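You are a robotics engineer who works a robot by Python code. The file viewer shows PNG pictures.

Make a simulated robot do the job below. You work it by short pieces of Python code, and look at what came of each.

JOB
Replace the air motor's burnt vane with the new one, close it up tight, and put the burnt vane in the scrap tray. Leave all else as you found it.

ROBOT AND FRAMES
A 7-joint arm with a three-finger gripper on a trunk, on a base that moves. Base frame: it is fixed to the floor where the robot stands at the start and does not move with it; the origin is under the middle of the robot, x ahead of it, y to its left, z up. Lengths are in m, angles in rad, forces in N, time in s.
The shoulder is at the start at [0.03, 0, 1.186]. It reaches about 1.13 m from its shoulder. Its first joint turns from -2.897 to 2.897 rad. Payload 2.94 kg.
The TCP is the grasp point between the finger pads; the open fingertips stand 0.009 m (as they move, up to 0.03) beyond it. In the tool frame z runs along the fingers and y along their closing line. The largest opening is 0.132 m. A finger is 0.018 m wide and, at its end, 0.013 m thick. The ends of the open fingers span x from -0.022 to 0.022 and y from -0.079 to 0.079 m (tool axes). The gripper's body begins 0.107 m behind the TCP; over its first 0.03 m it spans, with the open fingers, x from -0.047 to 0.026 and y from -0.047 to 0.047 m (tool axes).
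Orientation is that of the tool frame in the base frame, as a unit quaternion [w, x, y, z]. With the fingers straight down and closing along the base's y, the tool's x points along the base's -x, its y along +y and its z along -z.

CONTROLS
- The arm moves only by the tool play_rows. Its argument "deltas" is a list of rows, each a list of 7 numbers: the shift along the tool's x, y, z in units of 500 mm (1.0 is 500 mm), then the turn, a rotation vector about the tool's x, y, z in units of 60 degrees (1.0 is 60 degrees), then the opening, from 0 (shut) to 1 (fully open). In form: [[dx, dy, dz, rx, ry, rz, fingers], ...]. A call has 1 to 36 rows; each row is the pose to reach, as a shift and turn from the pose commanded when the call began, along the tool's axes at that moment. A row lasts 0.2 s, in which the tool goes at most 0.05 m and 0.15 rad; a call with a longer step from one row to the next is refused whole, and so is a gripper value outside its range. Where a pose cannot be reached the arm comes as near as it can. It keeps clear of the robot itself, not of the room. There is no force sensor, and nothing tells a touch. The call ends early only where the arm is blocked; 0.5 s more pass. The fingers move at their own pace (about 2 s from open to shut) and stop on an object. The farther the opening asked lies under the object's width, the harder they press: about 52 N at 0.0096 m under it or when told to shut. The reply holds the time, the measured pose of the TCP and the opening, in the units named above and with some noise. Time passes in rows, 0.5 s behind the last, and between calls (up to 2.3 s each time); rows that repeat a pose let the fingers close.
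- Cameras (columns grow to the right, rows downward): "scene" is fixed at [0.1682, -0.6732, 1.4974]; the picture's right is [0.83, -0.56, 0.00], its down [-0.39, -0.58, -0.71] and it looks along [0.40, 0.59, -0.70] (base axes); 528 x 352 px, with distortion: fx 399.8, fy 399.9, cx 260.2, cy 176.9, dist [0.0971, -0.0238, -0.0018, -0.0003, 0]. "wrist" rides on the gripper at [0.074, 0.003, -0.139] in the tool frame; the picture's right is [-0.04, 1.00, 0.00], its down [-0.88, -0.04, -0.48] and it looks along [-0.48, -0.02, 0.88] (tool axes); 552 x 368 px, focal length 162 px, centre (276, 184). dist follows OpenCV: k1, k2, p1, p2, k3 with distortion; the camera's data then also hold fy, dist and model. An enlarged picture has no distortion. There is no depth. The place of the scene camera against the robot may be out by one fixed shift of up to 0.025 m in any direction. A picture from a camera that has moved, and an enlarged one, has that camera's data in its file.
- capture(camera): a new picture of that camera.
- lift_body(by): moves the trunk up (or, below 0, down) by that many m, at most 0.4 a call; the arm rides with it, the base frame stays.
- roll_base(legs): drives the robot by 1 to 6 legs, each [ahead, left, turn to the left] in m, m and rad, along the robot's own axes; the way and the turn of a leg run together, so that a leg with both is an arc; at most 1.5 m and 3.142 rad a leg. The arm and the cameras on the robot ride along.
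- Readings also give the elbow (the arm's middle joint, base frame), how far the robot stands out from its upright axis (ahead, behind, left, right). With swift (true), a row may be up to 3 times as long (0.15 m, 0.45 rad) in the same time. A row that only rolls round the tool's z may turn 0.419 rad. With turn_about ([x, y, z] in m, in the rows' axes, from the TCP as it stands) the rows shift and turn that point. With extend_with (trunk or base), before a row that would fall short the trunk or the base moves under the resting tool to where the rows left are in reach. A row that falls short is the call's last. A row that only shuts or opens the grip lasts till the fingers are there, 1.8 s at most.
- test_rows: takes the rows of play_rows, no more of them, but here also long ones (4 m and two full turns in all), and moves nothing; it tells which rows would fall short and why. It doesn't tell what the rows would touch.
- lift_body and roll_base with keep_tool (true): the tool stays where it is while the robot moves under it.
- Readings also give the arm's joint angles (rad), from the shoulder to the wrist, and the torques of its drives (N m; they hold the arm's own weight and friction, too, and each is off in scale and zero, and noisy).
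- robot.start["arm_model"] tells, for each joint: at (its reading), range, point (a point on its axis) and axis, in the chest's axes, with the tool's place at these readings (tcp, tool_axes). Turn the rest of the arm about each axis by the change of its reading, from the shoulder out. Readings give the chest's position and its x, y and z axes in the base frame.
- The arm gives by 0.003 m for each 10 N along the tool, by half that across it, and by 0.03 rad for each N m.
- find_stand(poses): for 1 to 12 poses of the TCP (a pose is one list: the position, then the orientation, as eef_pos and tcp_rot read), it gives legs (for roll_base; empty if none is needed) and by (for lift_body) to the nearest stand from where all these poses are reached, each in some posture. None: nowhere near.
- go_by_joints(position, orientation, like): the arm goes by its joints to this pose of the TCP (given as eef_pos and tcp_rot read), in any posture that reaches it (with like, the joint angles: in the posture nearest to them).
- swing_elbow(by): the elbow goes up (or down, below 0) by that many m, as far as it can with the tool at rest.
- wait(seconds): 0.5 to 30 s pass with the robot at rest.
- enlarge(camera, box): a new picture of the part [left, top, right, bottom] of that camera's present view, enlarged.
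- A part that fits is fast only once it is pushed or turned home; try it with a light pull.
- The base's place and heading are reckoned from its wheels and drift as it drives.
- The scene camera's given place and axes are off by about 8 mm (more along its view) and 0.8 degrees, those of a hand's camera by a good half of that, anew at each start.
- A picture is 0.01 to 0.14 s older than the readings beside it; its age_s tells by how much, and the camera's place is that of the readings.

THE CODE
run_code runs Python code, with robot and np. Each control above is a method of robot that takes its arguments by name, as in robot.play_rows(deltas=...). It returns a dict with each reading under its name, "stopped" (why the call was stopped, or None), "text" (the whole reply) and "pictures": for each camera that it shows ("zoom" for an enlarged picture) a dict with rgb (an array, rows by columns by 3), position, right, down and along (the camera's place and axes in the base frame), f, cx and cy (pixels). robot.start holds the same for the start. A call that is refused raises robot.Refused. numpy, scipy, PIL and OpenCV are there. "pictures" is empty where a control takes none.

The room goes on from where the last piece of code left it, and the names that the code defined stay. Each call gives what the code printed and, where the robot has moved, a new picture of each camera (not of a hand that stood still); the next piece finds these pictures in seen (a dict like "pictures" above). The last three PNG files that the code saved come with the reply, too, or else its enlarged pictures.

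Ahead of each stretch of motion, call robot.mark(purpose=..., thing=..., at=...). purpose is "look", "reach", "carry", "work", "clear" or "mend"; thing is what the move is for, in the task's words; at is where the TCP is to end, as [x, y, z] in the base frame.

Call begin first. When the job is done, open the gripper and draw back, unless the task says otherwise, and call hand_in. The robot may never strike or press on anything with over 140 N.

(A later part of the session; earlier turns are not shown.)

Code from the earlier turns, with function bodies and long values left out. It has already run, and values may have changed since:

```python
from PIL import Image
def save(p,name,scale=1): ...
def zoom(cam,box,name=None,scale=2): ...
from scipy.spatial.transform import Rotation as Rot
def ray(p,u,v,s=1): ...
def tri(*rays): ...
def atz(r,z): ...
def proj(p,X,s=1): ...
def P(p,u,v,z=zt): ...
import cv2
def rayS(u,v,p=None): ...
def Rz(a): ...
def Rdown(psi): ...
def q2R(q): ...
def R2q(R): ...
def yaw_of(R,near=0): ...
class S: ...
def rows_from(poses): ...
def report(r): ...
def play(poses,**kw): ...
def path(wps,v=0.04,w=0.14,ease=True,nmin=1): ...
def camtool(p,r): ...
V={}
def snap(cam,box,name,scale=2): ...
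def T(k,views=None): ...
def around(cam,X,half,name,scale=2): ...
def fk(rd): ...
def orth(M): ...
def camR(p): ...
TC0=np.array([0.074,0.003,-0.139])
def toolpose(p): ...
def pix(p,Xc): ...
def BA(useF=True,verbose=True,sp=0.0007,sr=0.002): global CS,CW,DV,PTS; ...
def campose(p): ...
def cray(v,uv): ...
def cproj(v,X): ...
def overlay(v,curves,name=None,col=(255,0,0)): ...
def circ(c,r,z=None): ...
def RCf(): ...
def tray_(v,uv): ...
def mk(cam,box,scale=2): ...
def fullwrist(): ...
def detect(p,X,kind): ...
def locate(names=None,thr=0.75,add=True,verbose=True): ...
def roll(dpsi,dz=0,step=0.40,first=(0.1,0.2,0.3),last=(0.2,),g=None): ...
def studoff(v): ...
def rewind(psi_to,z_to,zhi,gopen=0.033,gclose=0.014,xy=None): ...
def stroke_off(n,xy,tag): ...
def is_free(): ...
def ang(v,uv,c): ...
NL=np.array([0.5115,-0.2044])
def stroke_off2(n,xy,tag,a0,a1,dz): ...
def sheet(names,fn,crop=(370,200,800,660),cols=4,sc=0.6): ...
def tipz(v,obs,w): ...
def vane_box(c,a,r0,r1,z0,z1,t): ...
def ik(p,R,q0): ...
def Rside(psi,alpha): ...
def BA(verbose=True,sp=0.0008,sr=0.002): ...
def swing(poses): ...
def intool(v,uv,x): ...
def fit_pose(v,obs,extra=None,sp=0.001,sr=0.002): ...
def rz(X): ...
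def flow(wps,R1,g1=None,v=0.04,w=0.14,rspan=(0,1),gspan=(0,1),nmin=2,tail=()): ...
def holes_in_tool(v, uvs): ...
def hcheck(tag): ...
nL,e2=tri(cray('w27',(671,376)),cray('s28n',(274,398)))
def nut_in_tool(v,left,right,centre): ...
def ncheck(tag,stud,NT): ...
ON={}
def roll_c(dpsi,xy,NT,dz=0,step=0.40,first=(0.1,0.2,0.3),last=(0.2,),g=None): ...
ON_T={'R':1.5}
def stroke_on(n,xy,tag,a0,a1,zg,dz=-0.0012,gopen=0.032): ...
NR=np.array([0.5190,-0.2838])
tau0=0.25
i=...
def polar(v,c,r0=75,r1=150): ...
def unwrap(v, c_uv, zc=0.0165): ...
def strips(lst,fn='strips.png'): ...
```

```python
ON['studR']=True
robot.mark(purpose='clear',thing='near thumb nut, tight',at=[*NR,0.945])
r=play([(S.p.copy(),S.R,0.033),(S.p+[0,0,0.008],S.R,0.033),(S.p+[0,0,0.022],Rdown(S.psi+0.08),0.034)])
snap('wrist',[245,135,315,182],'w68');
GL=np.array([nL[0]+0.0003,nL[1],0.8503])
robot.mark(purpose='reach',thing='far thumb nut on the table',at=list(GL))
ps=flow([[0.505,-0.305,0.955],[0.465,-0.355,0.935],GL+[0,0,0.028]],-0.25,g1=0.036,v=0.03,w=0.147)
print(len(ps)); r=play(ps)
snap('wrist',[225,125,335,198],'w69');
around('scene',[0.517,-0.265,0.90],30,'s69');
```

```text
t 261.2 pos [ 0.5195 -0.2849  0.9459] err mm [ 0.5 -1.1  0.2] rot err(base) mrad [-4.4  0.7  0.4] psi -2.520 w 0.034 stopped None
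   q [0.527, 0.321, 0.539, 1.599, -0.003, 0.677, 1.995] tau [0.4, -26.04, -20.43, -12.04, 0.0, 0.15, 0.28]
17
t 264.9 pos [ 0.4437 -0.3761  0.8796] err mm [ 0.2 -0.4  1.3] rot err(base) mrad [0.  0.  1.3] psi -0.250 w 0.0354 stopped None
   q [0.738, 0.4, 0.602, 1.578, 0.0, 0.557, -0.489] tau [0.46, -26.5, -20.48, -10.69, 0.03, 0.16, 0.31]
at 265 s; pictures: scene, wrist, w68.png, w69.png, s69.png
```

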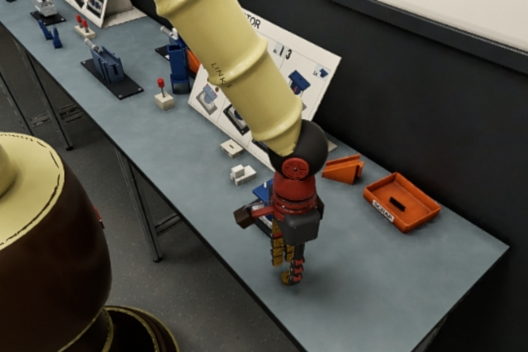

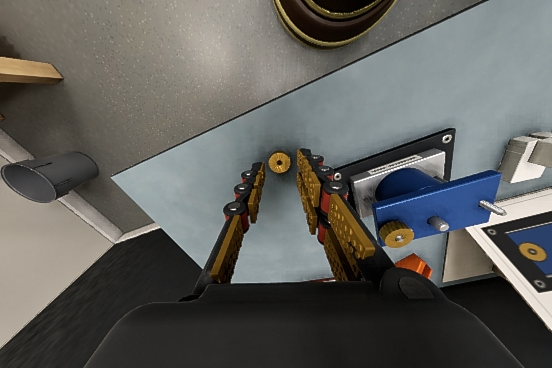

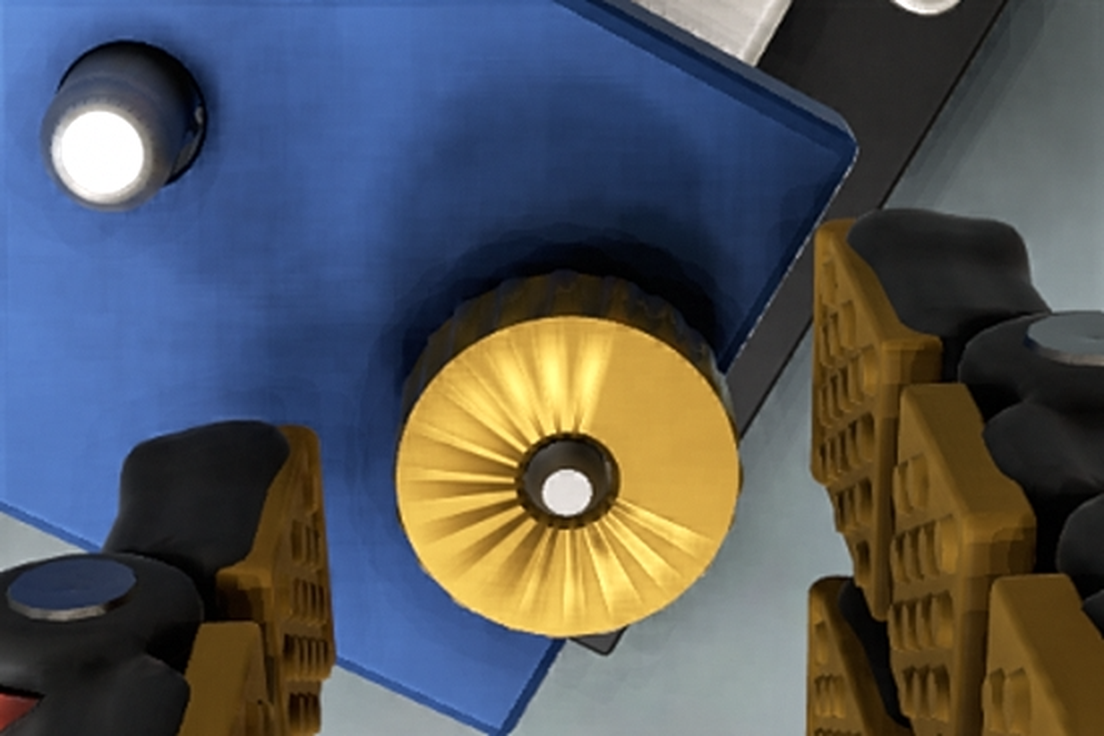

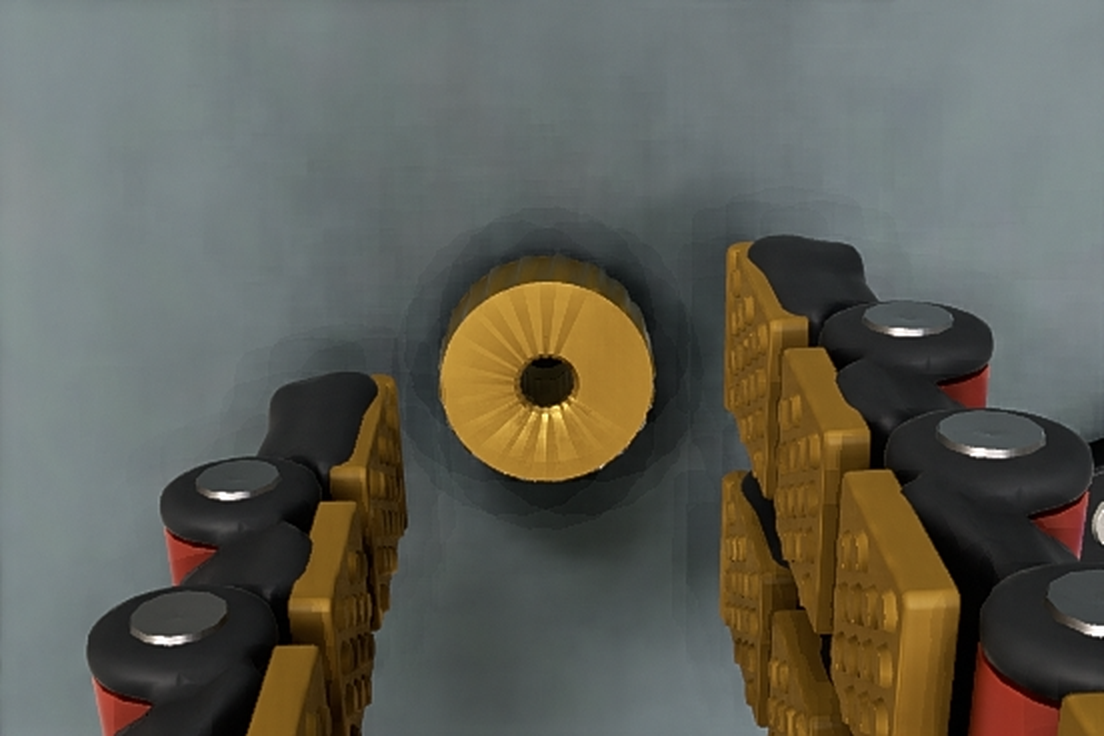

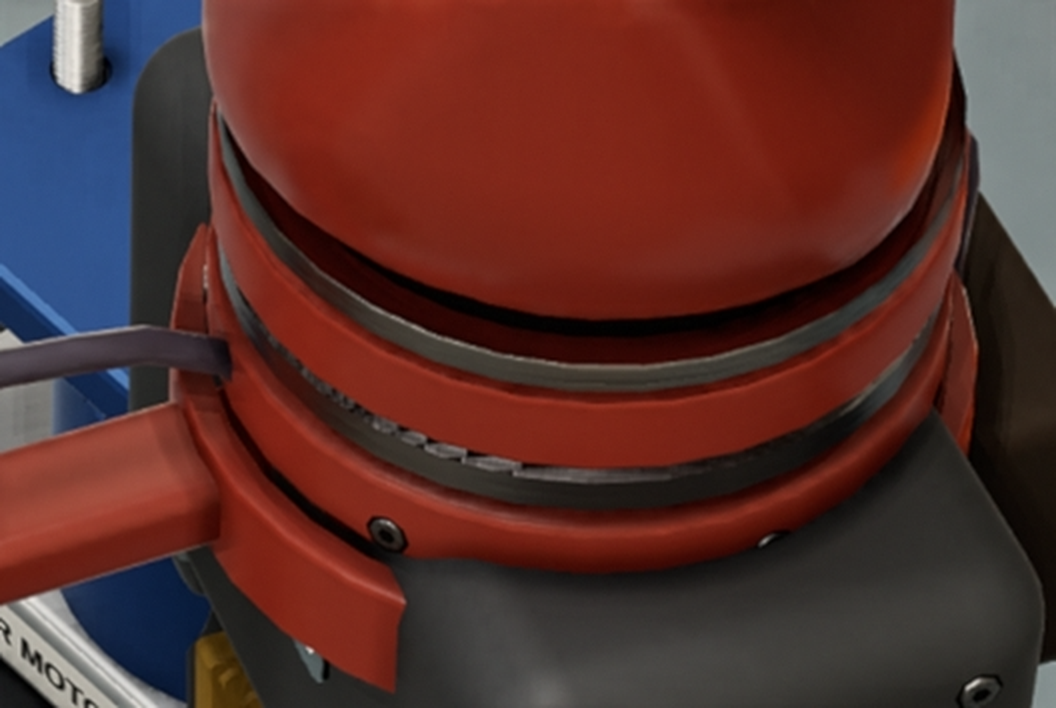

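```python
n=atz(tray_('w69',(547,383)),0.8793-0.8335); print(n)
GL=np.array([*(S.p+S.R@n)[:2],0.8503]); print(GL)
R_=S.R
r=play([(GL+[0,0,0.018],R_,0.034),(GL+[0,0,0.006],R_,0.034),(GL,R_,0.034),(GL,R_,0.014)])
snap('wrist',[245,145,315,192],'w70');
around('wrist',[0.519,-0.284,0.895],46,'w70r');
```

```text
[ 0.0012 -0.0014  0.0458]
[ 0.442  -0.3767  0.8503]
t 266.7 pos [ 0.4418 -0.3762  0.8513] err mm [-0.2  0.5  1. ] rot err(base) mrad [-4.   0.5  3.3] psi -0.250 w 0.0239 stopped None
   q [0.744, 0.44, 0.623, 1.56, 0.003, 0.51, -0.499] tau [0.18, -27.6, -20.02, -10.34, -0.06, 0.06, 0.3]
at 267 s; pictures: scene, wrist, w70.png, w70r.png
```

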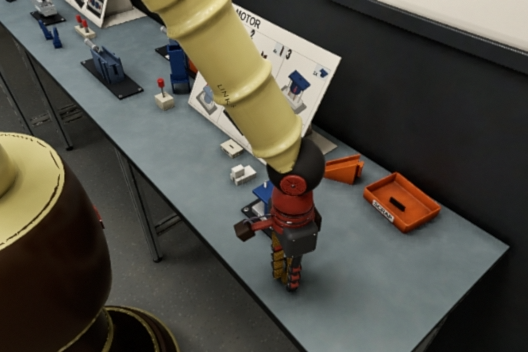

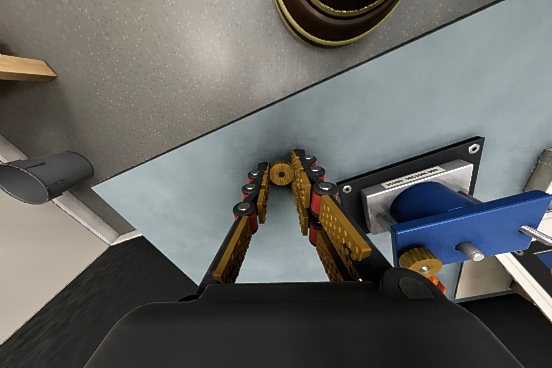

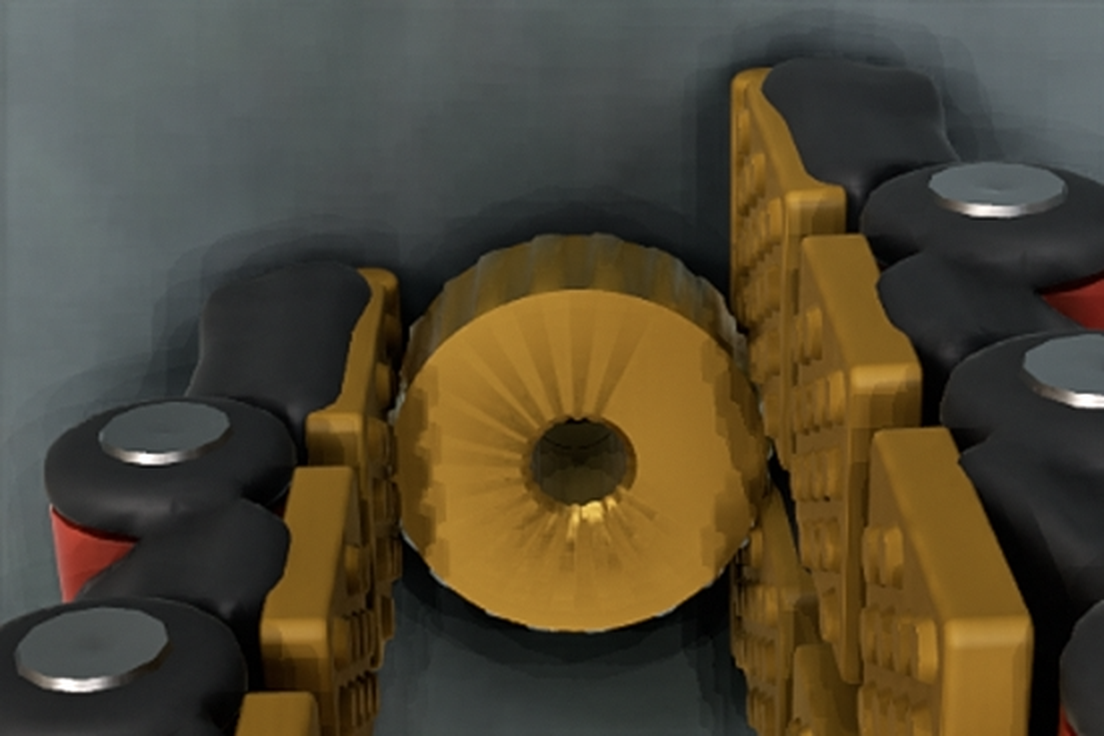

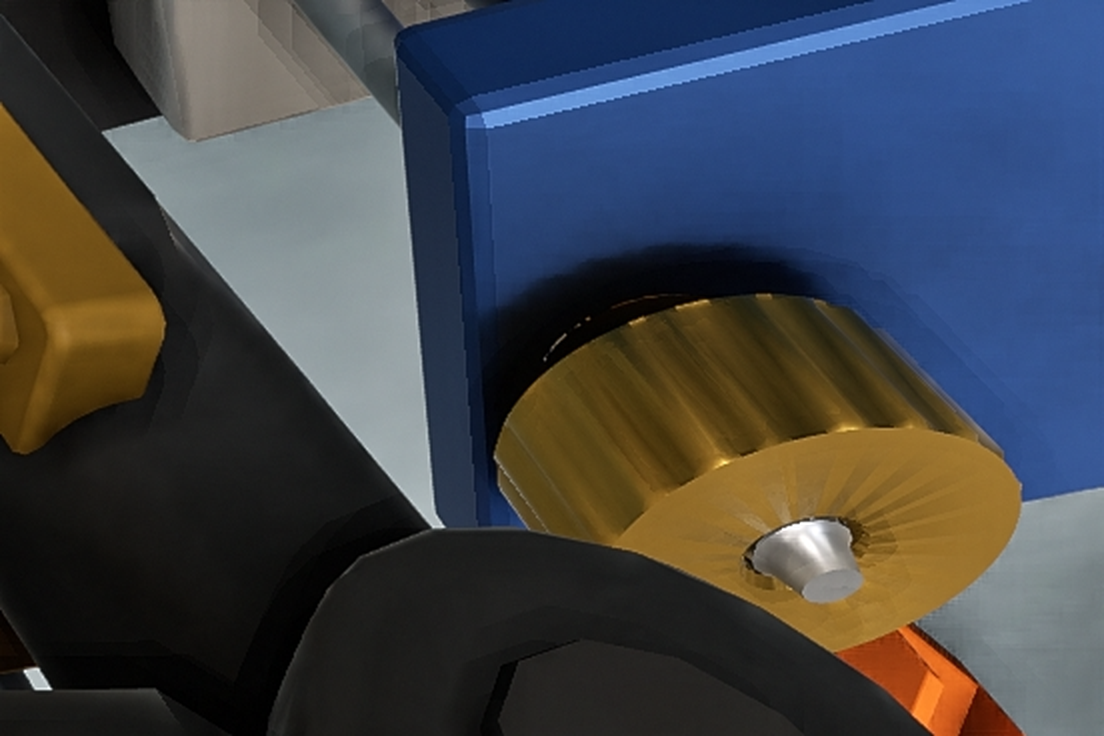

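```python
NT=atz(tray_('w70',(579,464)),0.0172); print(NT)
sL=PTS['studL']
XY=sL[:2]-(Rdown(2.28)@NT)[:2]+[0.0005,0.0002]
robot.mark(purpose='carry',thing='far thumb nut onto its stud',at=[*XY,0.929])
ps=flow([GL+[0.001,0.008,0.05],[0.455,-0.32,0.945],[0.485,-0.25,0.96],[XY[0]-0.003,XY[1]-0.006,0.957],[*XY,0.952]],2.28,v=0.03,w=0.147,rspan=(0.02,1))+[(np.array([*XY,0.946]),Rdown(2.28),S.g)]
print(len(ps)); r=play(ps)
ncheck('71','studL',NT)
```

```text
[-0.0008  0.0005  0.0172]
20
t 271.2 pos [ 0.514  -0.2041  0.9476] err mm [1.2 0.3 1.6] rot err(base) mrad [ 1.  -2.7 -0.4] psi 2.280 w 0.0239 stopped None
   q [0.403, 0.225, 0.588, 1.698, 0.005, 0.623, -2.686] tau [0.0, -24.38, -19.82, -11.49, -0.16, 0.11, 0.39]
  locate [('scr++', 0.86, 0.8), ('scr+-', 0.83, 1.0), ('shaft', 0.94, 1.0)]
  true [ 0.5129 -0.2038  0.9477] true-cmd mm [0.2 0.6 1.7] rot mrad [-1.4 -1.9  0.4]
  nut bottom - stud tip [0.7 0.7 7. ]
at 271 s; pictures: scene, wrist, w71.png, s71.png
```

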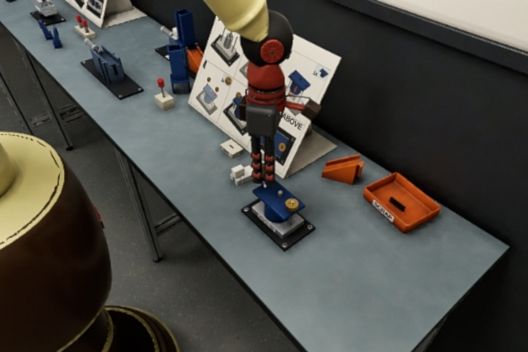

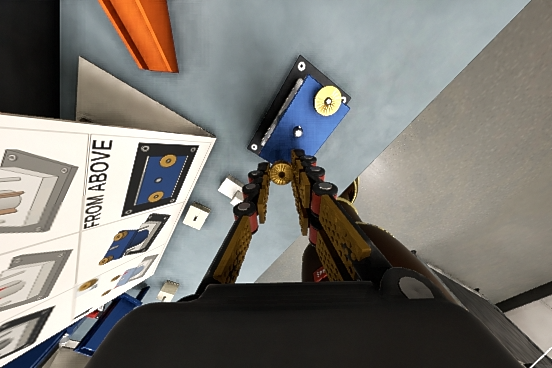

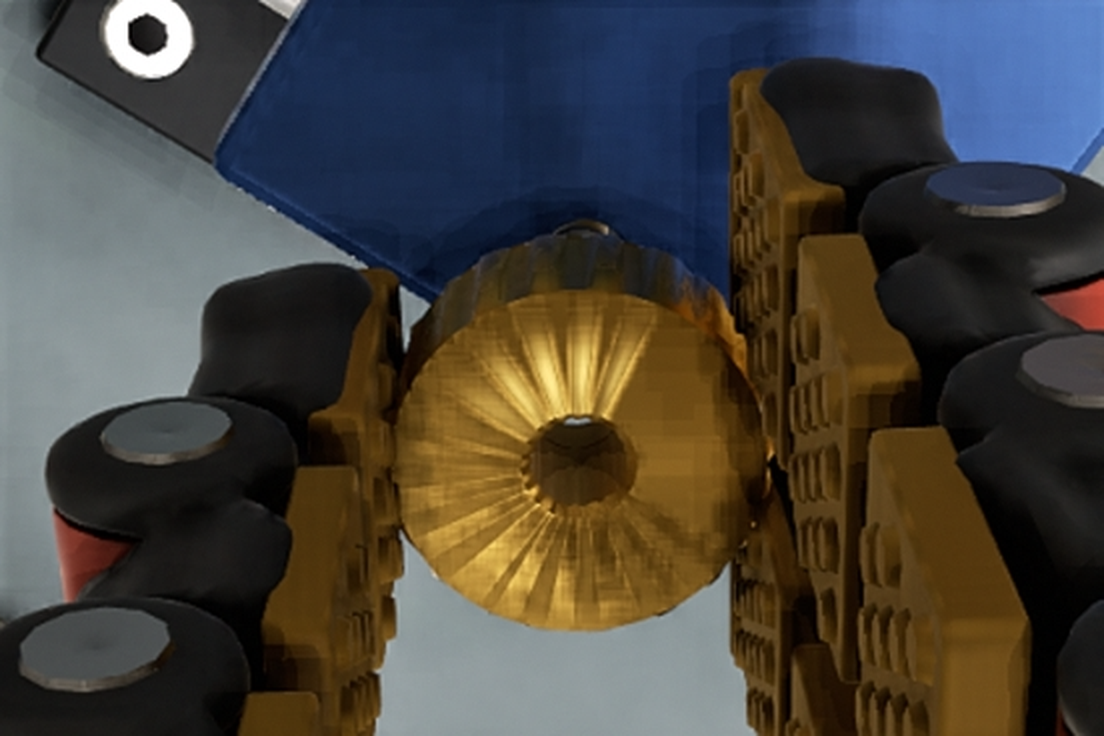

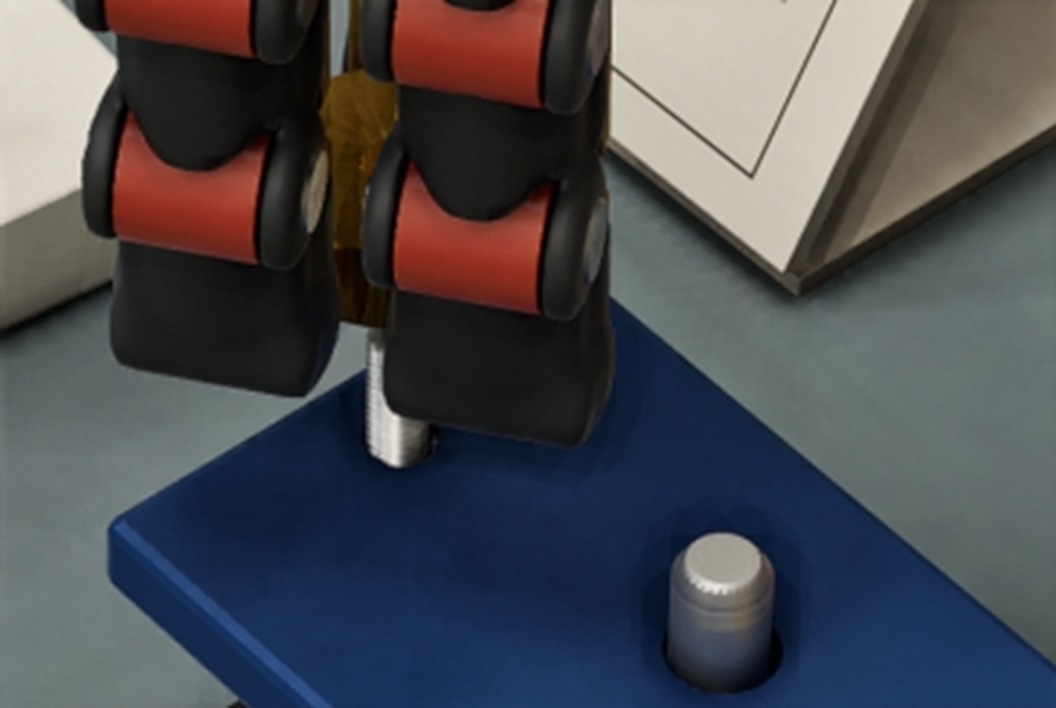

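```python
XY=XY+[-0.0006,-0.0006]
r=play([(np.array([*XY,z]),Rdown(a),S.g) for z,a in ((0.9435,2.31),(0.940,2.35),(0.9368,2.39),(0.9335,2.43),(0.9305,2.48),(0.9282,2.52))])
ncheck('72','studL',NT)
```

```text
t 272.7 pos [ 0.5125 -0.2044  0.931 ] err mm [0.3 0.6 2.8] rot err(base) mrad [  0.1  -6.3 -11.2] psi 2.520 w 0.0239 stopped None
   q [0.403, 0.248, 0.604, 1.691, 0.003, 0.588, -2.915] tau [0.11, -22.11, -17.6, -9.5, -0.37, 0.44, -0.01]
  locate [('scr++', 0.88, 0.7), ('scr+-', 0.82, 1.7), ('shaft', 0.94, 1.0)]
  true [ 0.5124 -0.2044  0.9305] true-cmd mm [0.3 0.6 2.3] rot mrad [ -3.2  -3.7 -10.7]
  nut bottom - stud tip [  0.2  -0.1 -10.2]
at 273 s; pictures: scene, wrist, w72.png, s72.png
```

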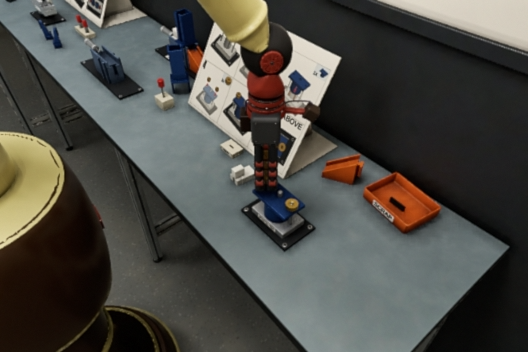

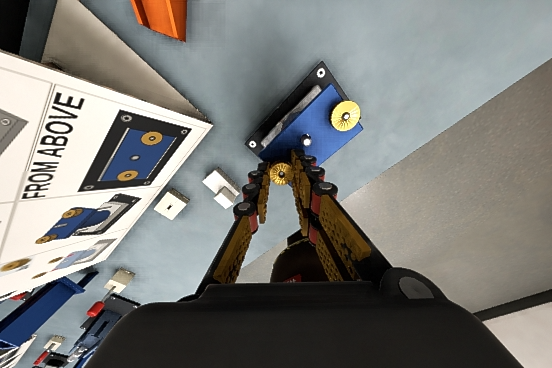

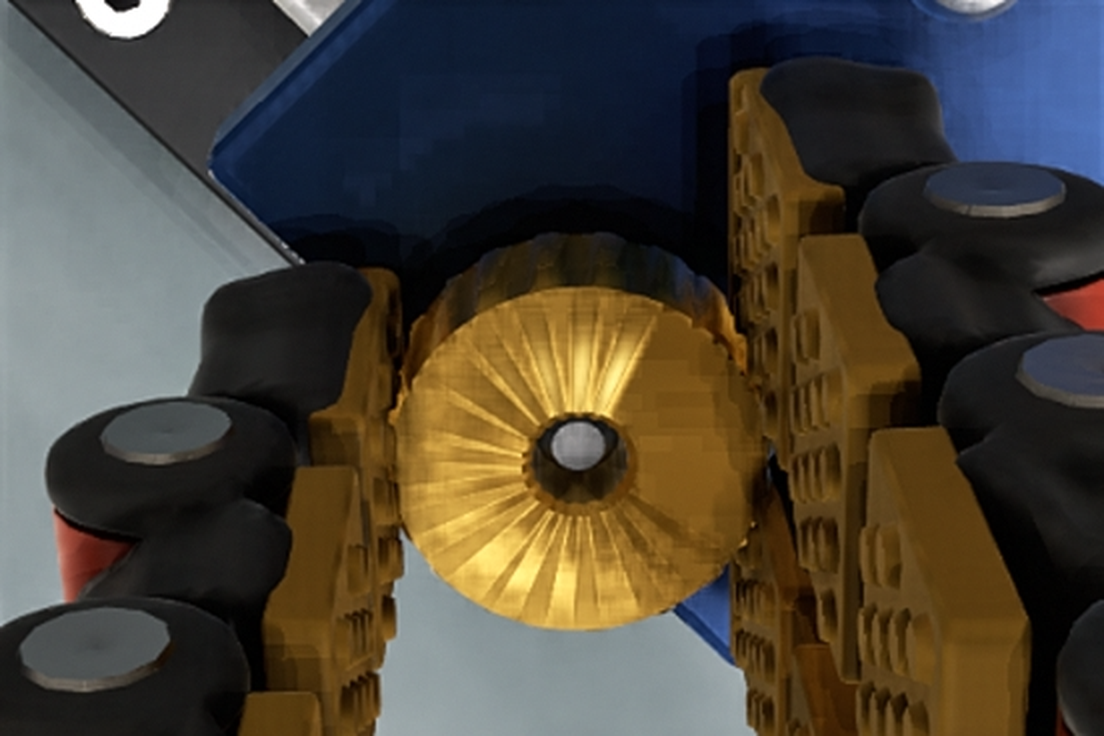

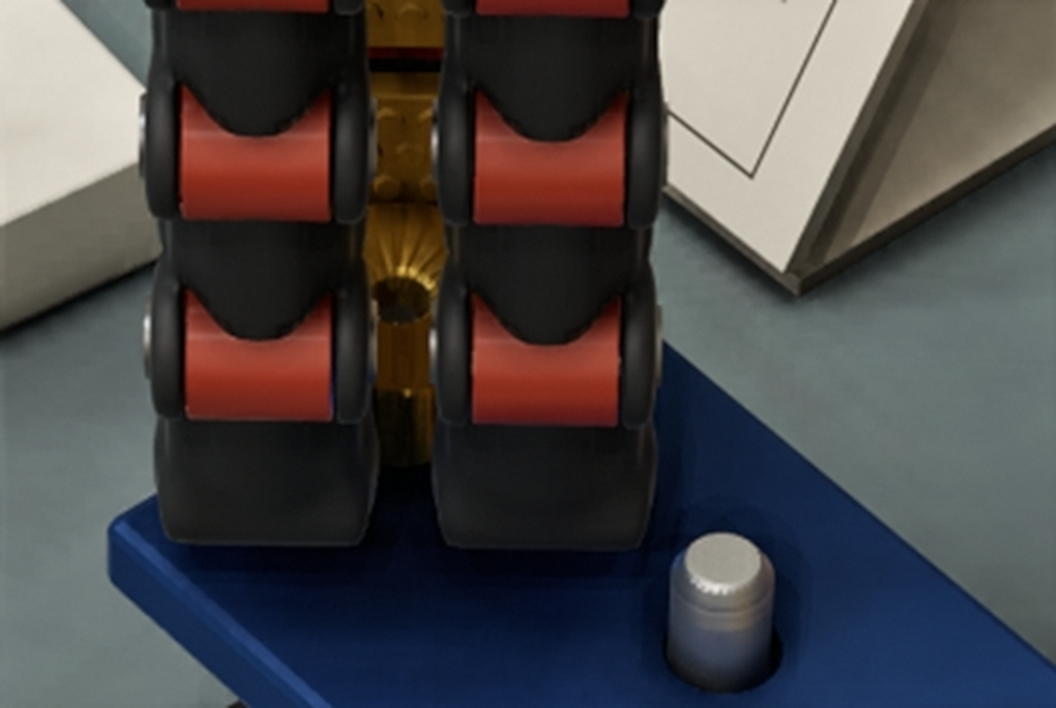

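```python
robot.mark(purpose='work',thing='screw the far thumb nut on',at=[*NL,0.928])
NL=np.array([0.5113,-0.2046])
d=-3.33-S.psi
r=play(roll_c(d,NL,NT*[1,1,0],dz=0.0,first=(0.08,0.14,0.2,0.3))); ON_T['L']=-d
snap('wrist',[245,145,315,192],'w73');
```

```text
t 276.7 pos [ 0.5124 -0.2039  0.9298] err mm [0.3 0.4 1.6] rot err(base) mrad [-0.2 -2.  -6. ] psi -3.330 w 0.0239 stopped None
   q [0.401, 0.241, 0.618, 1.682, 0.0, 0.592, 2.934] tau [0.73, -21.3, -18.16, -9.66, 0.15, 1.05, 0.28]
at 277 s; pictures: scene, wrist, w73.png
```

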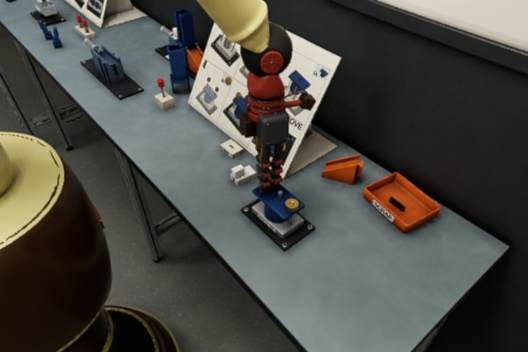

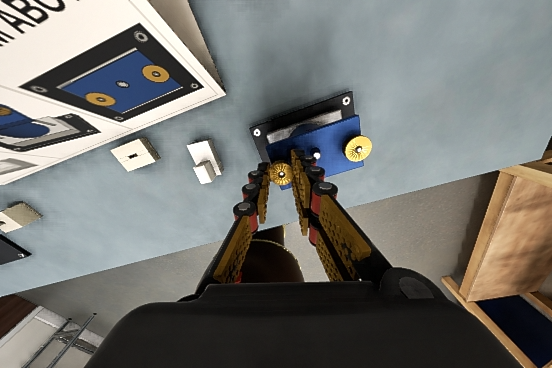

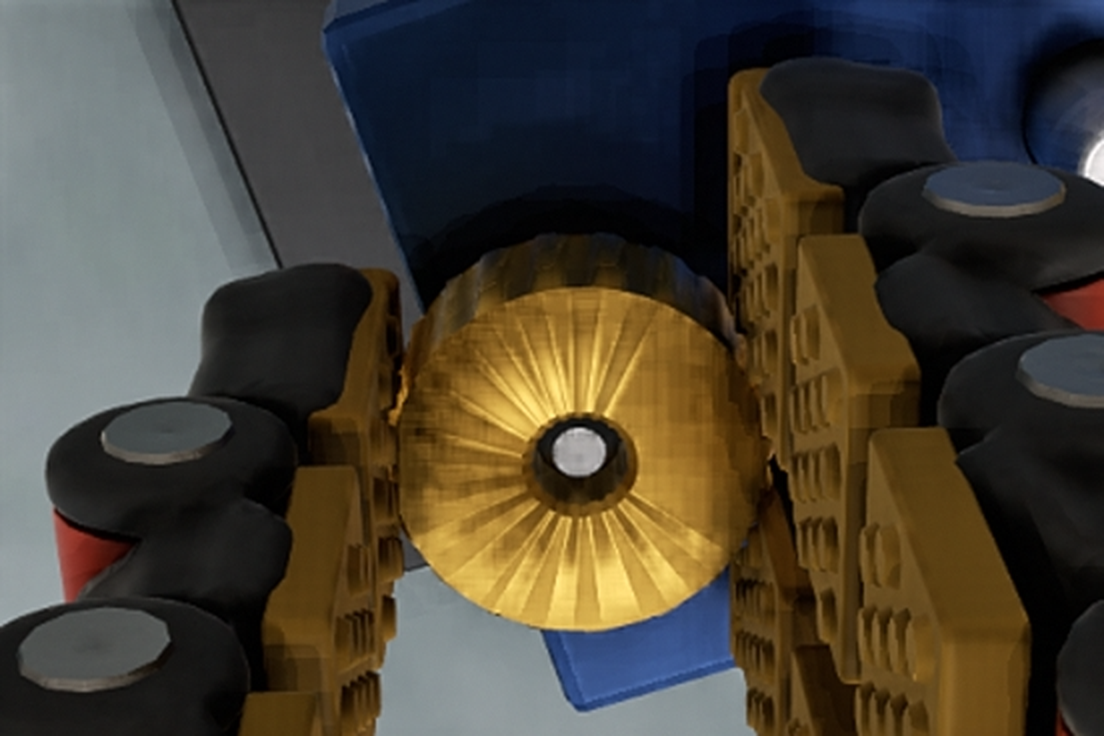

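```python
NL=np.array([0.5114,-0.2044])
for i in range(4):
    r=stroke_on('L',NL,'w74_%d'%i,2.53,-3.33,0.9275-0.0009*i,dz=-0.0010)
    if r is None or r['stopped'] or r['joint torques'][6]>0.55: break
sheet(['w74_%d%s'%(j,c) for j in range(i+1) for c in 'ab'],'sheet.png',cols=4,sc=0.6)
```

```text
t 282.0 pos [ 0.5105 -0.2029  0.928 ] err mm [-0.9  1.5  0.5] rot err(base) mrad [-1.9  0.6  2.2] psi 2.530 w 0.0239 stopped None
   q [0.403, 0.241, 0.625, 1.676, 0.0, 0.597, -2.932] tau [2.09, -23.36, -19.1, -9.94, -0.55, 0.35, 0.19]
t 285.6 pos [ 0.5115 -0.2039  0.9266] err mm [0.1 0.5 0.1] rot err(base) mrad [-2.   0.2 -4. ] psi -3.330 w 0.0239 stopped None
   q [0.403, 0.239, 0.632, 1.672, 0.0, 0.595, 2.932] tau [2.7, -24.41, -20.55, -11.46, -0.39, -0.02, 0.27]
turns on 1.8637043836060943
t 291.0 pos [ 0.5108 -0.2035  0.9278] err mm [-0.6  0.9  1.2] rot err(base) mrad [-0.7  4.4 -6. ] psi 2.530 w 0.0239 stopped None
   q [0.401, 0.257, 0.599, 1.693, -0.005, 0.593, -2.922] tau [0.34, -24.36, -20.57, -11.9, -0.18, -0.08, 0.27]
t 294.8 pos [ 0.5105 -0.2043  0.928 ] err mm [-0.9  0.1  2.4] rot err(base) mrad [-1.8  2.2 -4. ] psi -3.330 w 0.0234 stopped None
   q [0.401, 0.262, 0.592, 1.7, -0.003, 0.586, 2.934] tau [-0.88, -24.75, -21.19, -12.93, 0.11, -0.52, 0.31]
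turns on 2.796352350124601
t 300.6 pos [ 0.5114 -0.2029  0.926 ] err mm [0.  1.5 0.3] rot err(base) mrad [2.5 1.3 0.3] psi 2.530 w 0.0246 stopped None
   q [0.403, 0.255, 0.606, 1.691, 0.007, 0.586, -2.939] tau [2.04, -24.43, -20.14, -11.7, -0.48, 0.11, 0.23]
t 304.2 pos [ 0.5098 -0.203   0.9243] err mm [-1.6  1.4 -0.4] rot err(base) mrad [ 2.  -0.2 -2. ] psi -3.330 w 0.024 stopped None
   q [0.405, 0.248, 0.621, 1.682, 0.003, 0.586, 2.923] tau [2.26, -26.58, -21.42, -12.57, -0.53, -0.21, 0.34]
turns on 3.729000316643108
t 309.6 pos [ 0.5117 -0.2041  0.9254] err mm [0.3 0.3 0.6] rot err(base) mrad [-2.5 -1.3 -2.2] psi 2.530 w 0.024 stopped None
   q [0.403, 0.241, 0.627, 1.679, 0.002, 0.586, -2.934] tau [1.58, -24.26, -19.36, -10.09, -0.34, 0.41, 0.18]
t 313.2 pos [ 0.5112 -0.2029  0.925 ] err mm [-0.2  1.5  1.2] rot err(base) mrad [0.2 2.  2.2] psi -3.330 w 0.024 stopped None
   q [0.403, 0.239, 0.639, 1.669, 0.002, 0.592, 2.922] tau [0.24, -23.18, -19.55, -10.47, -0.02, -0.17, 0.53]
turns on 4.661648283161615
at 313 s; pictures: scene, wrist, w74_3a.png, w74_3b.png, sheet.png
```

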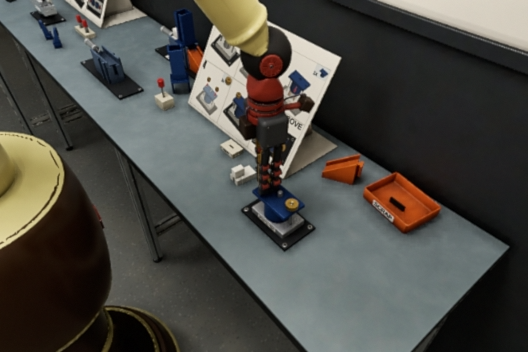

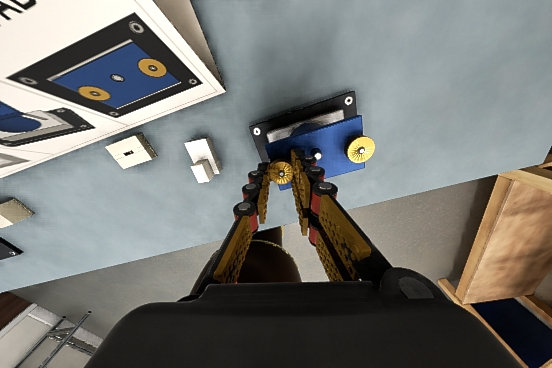

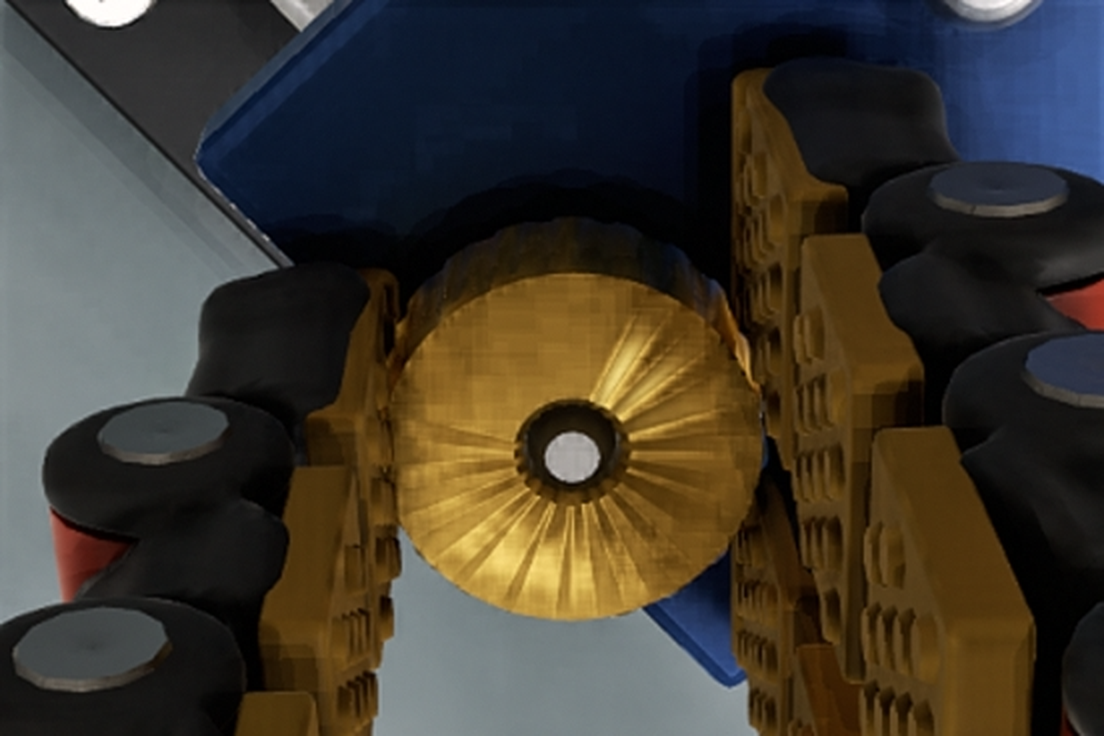

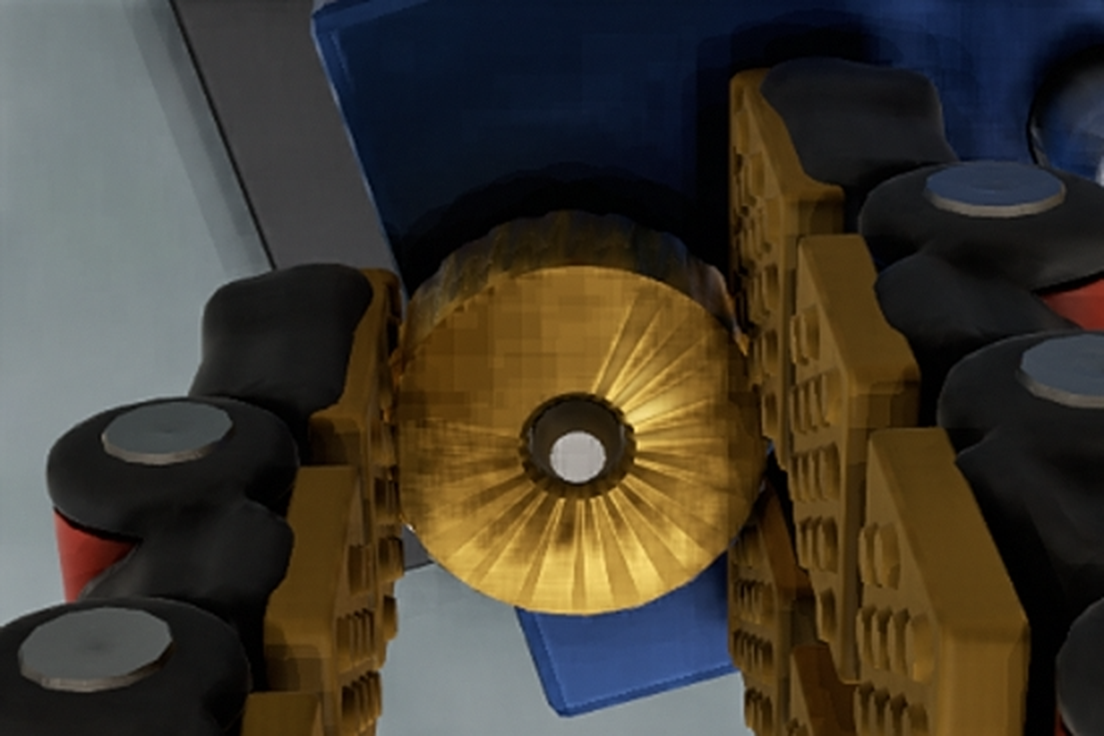

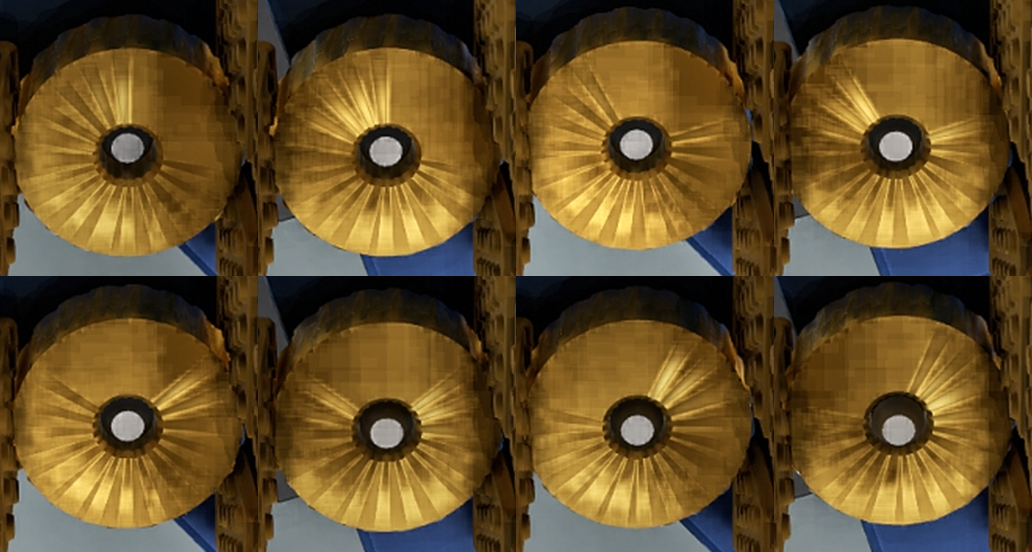

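```python
robot.mark(purpose='work',thing='tighten the far thumb nut',at=[*NL,0.9240])
r=play(rewind(2.53,0.9241,0.9355,gopen=0.032,xy=NL))
snap('wrist',[245,145,315,192],'w75a')
for i in range(4):
    d=-1.2
    r=play(roll(d,dz=-0.0001,step=0.25,first=(0.12,),last=(0.12,))); ON_T['L']-=d
    snap('wrist',[245,145,315,192],'w75_%d'%i)
    e=Rot.from_matrix(q2R(r['tcp_rot'])@S.R.T).as_rotvec()[2]
    if r['stopped'] or abs(r['joint torques'][6]-0.25)>0.25 or e>0.012: break
print(ON_T['L']/2/np.pi)
sheet(['w75a']+['w75_%d'%j for j in range(i+1)],'sheet.png',cols=3,sc=0.8)
```

```text
t 318.6 pos [ 0.5129 -0.2032  0.9239] err mm [ 1.5  1.2 -0.2] rot err(base) mrad [-0.6 -1.9  2.2] psi 2.530 w 0.024 stopped None
   q [0.405, 0.236, 0.644, 1.667, 0.003, 0.588, -2.939] tau [3.15, -24.29, -20.01, -10.18, -0.94, 0.55, 0.34]
t 320.2 pos [ 0.5108 -0.206   0.924 ] err mm [-0.6 -1.6  0. ] rot err(base) mrad [-6.  -2.1  9.8] psi 1.330 w 0.0236 stopped None
   q [0.401, 0.236, 0.644, 1.667, -0.007, 0.588, -1.737] tau [-1.01, -23.84, -20.27, -10.23, 0.5, 0.51, 0.59]
4.852634214871888
at 320 s; pictures: scene, wrist, w75a.png, w75_0.png, sheet.png
```

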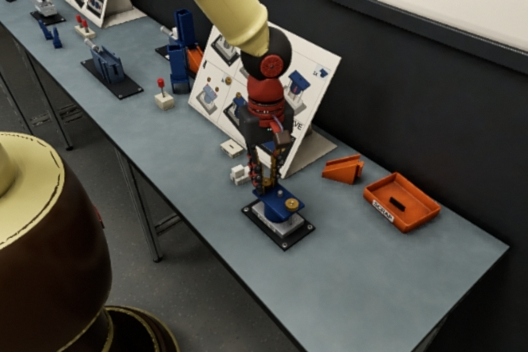

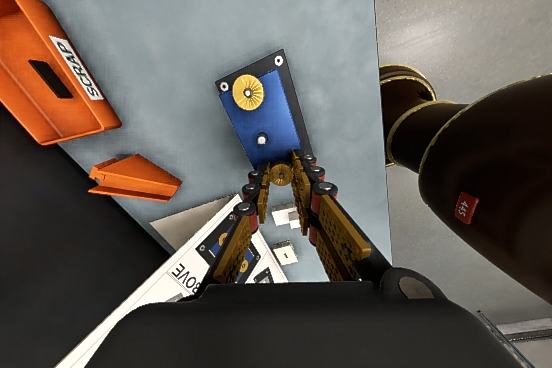

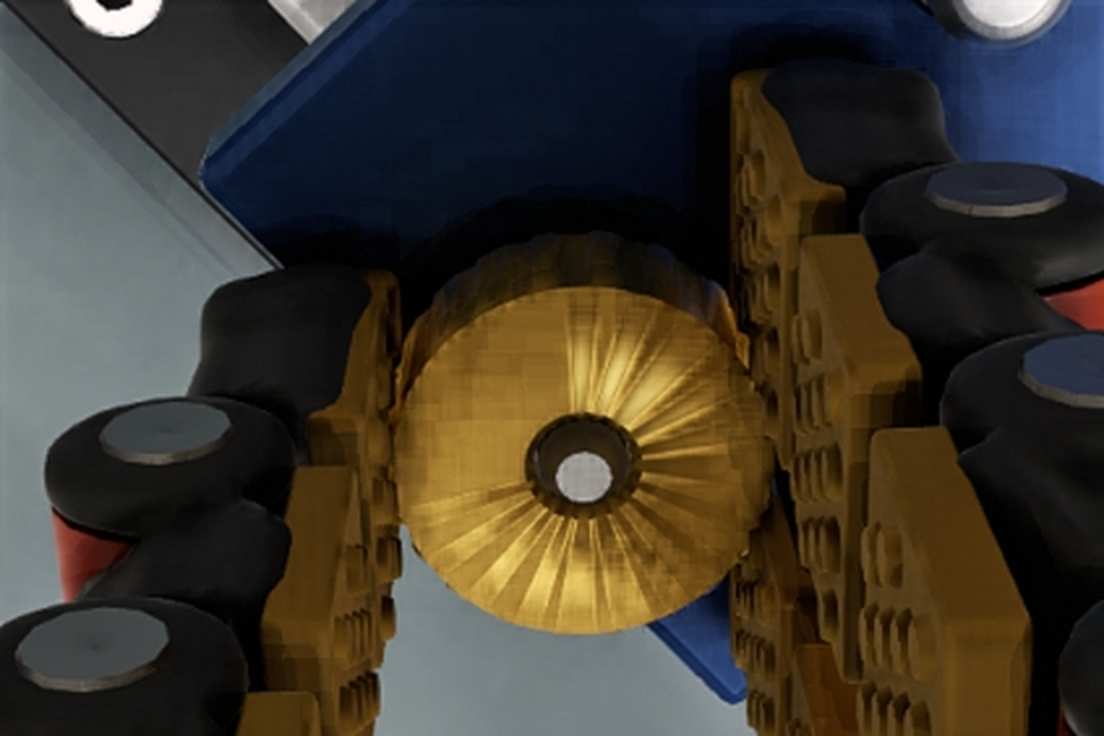

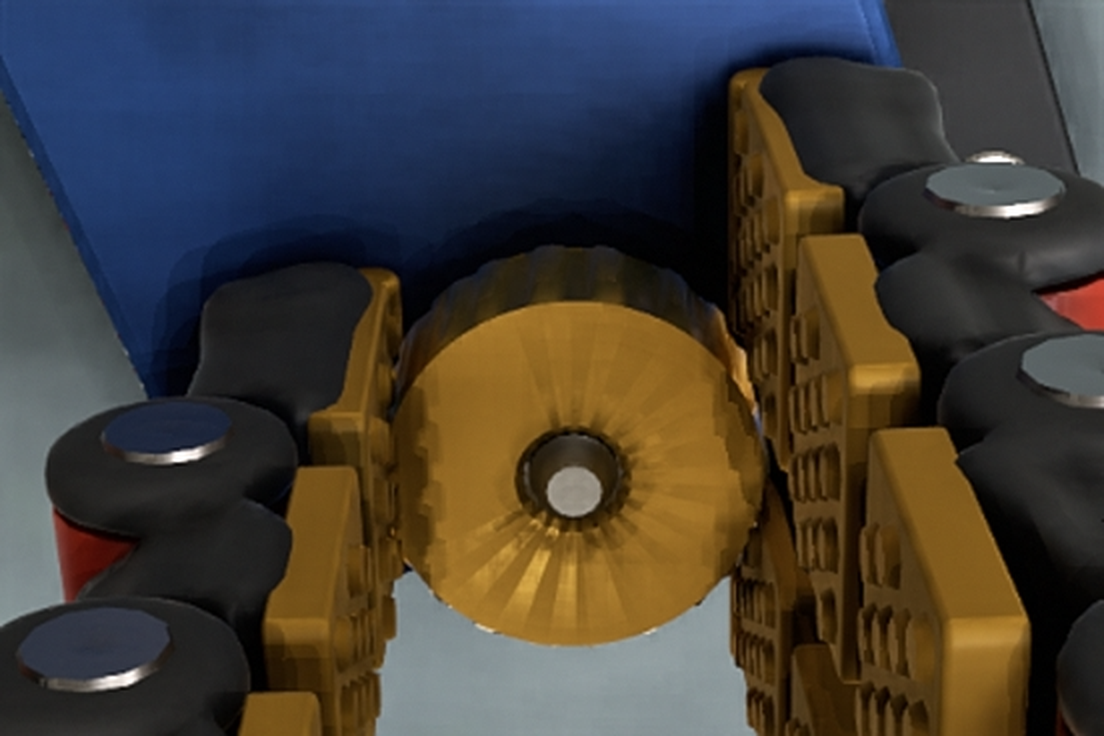

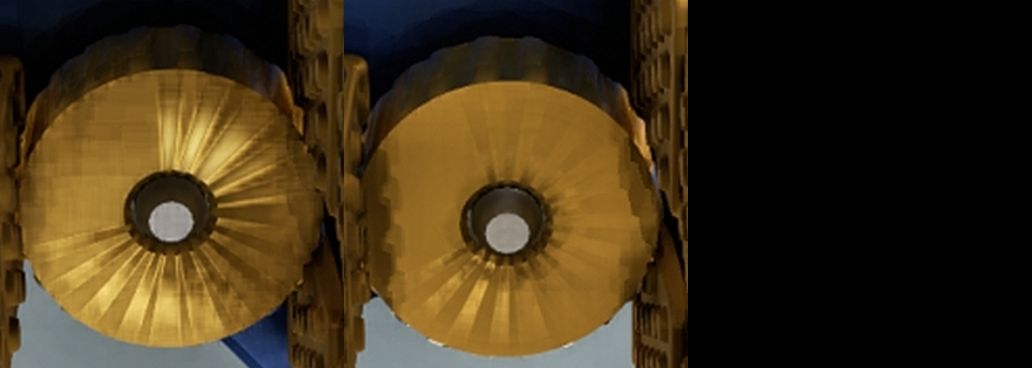

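```python
def centre(v):
    # centre of the nut's top face from its bore's chamfer ring, by the stud tip's bright blob
    im=cv2.cvtColor(np.array(Image.open(v+'.png')),cv2.COLOR_RGB2HSV)[400:560,510:650]
    m=((im[...,1]<60)&(im[...,2]>120)).astype(np.uint8); m=cv2.morphologyEx(m,cv2.MORPH_OPEN,np.ones((21,21),np.uint8))
    n,l,st,c=cv2.connectedComponentsWithStats(m); k=1+st[1:,4].argmax(); return (c[k][0]+510,c[k][1]+400-13)
r=play(roll(-1.2,dz=-0.0001,step=0.2,first=(0.1,),last=(0.1,))); ON_T['L']+=1.2
snap('wrist',[245,145,315,192],'w76')
strips([(v,centre(v)) for v in ('w22a','w74_3b','w75a','w75_0','w76')])
```

```text
t 322.2 pos [ 0.5105 -0.2039  0.9237] err mm [-0.9  0.5 -0.2] rot err(base) mrad [-0.1  2.   8.1] psi 0.130 w 0.024 stopped None
   q [0.405, 0.258, 0.607, 1.689, 0.0, 0.585, -0.543] tau [1.21, -24.36, -21.52, -12.65, 0.51, -0.64, 0.75]
at 322 s; pictures: scene, wrist, w76.png, strips.png
```

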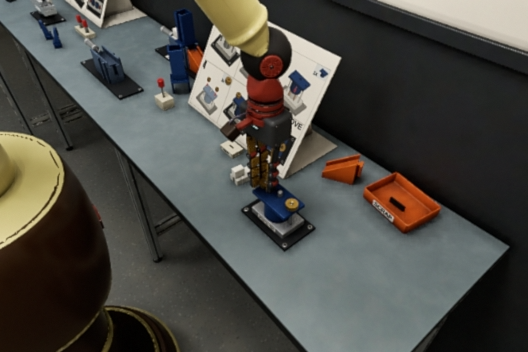

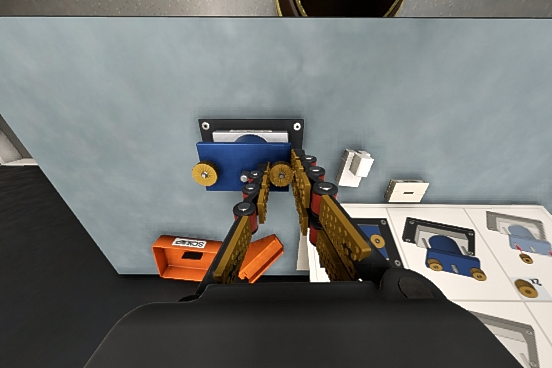

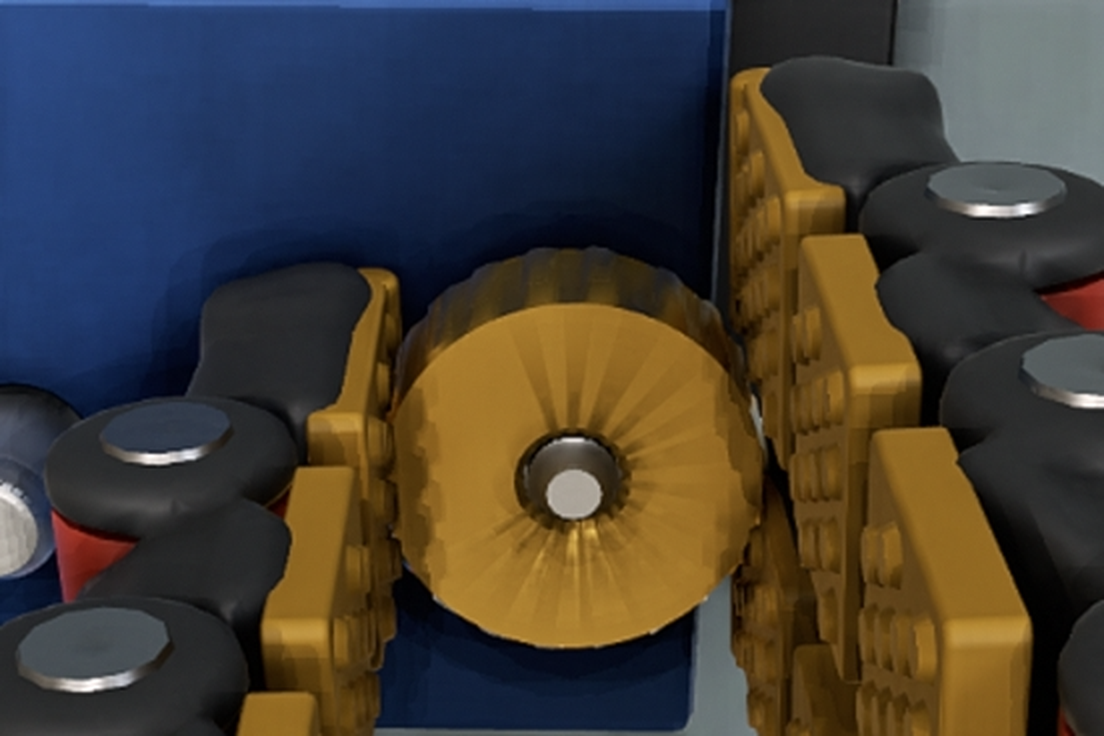

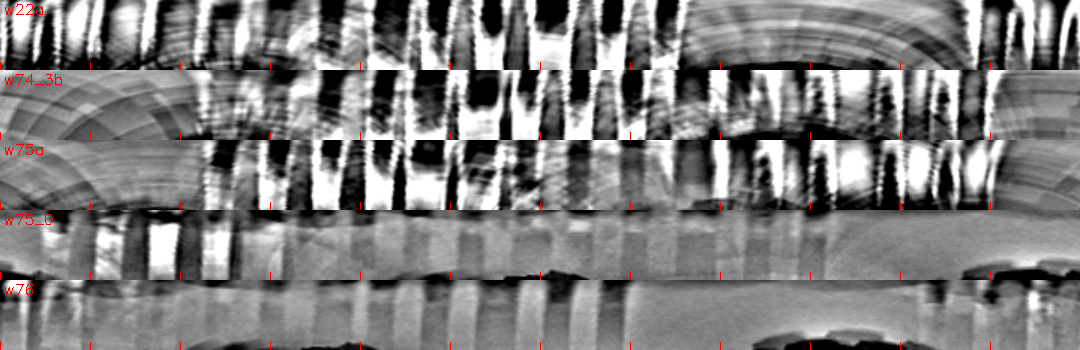

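```python
r=play(roll(-1.0,dz=-0.0001,step=0.2,first=(0.1,),last=(0.1,))); ON_T['L']+=1.0
snap('wrist',[245,145,315,192],'w77')
strips([(v,centre(v)) for v in ('w22a','w75_0','w76','w77')])
```

```text
t 323.8 pos [ 0.5104 -0.2026  0.9241] err mm [-1.   1.8  0.3] rot err(base) mrad [ 0.8  1.8 16.1] psi -0.870 w 0.024 stopped None
   q [0.403, 0.255, 0.613, 1.688, 0.003, 0.583, 0.449] tau [2.72, -24.53, -21.16, -12.35, -0.02, -0.5, 0.86]
at 324 s; pictures: scene, wrist, w77.png, strips.png
```

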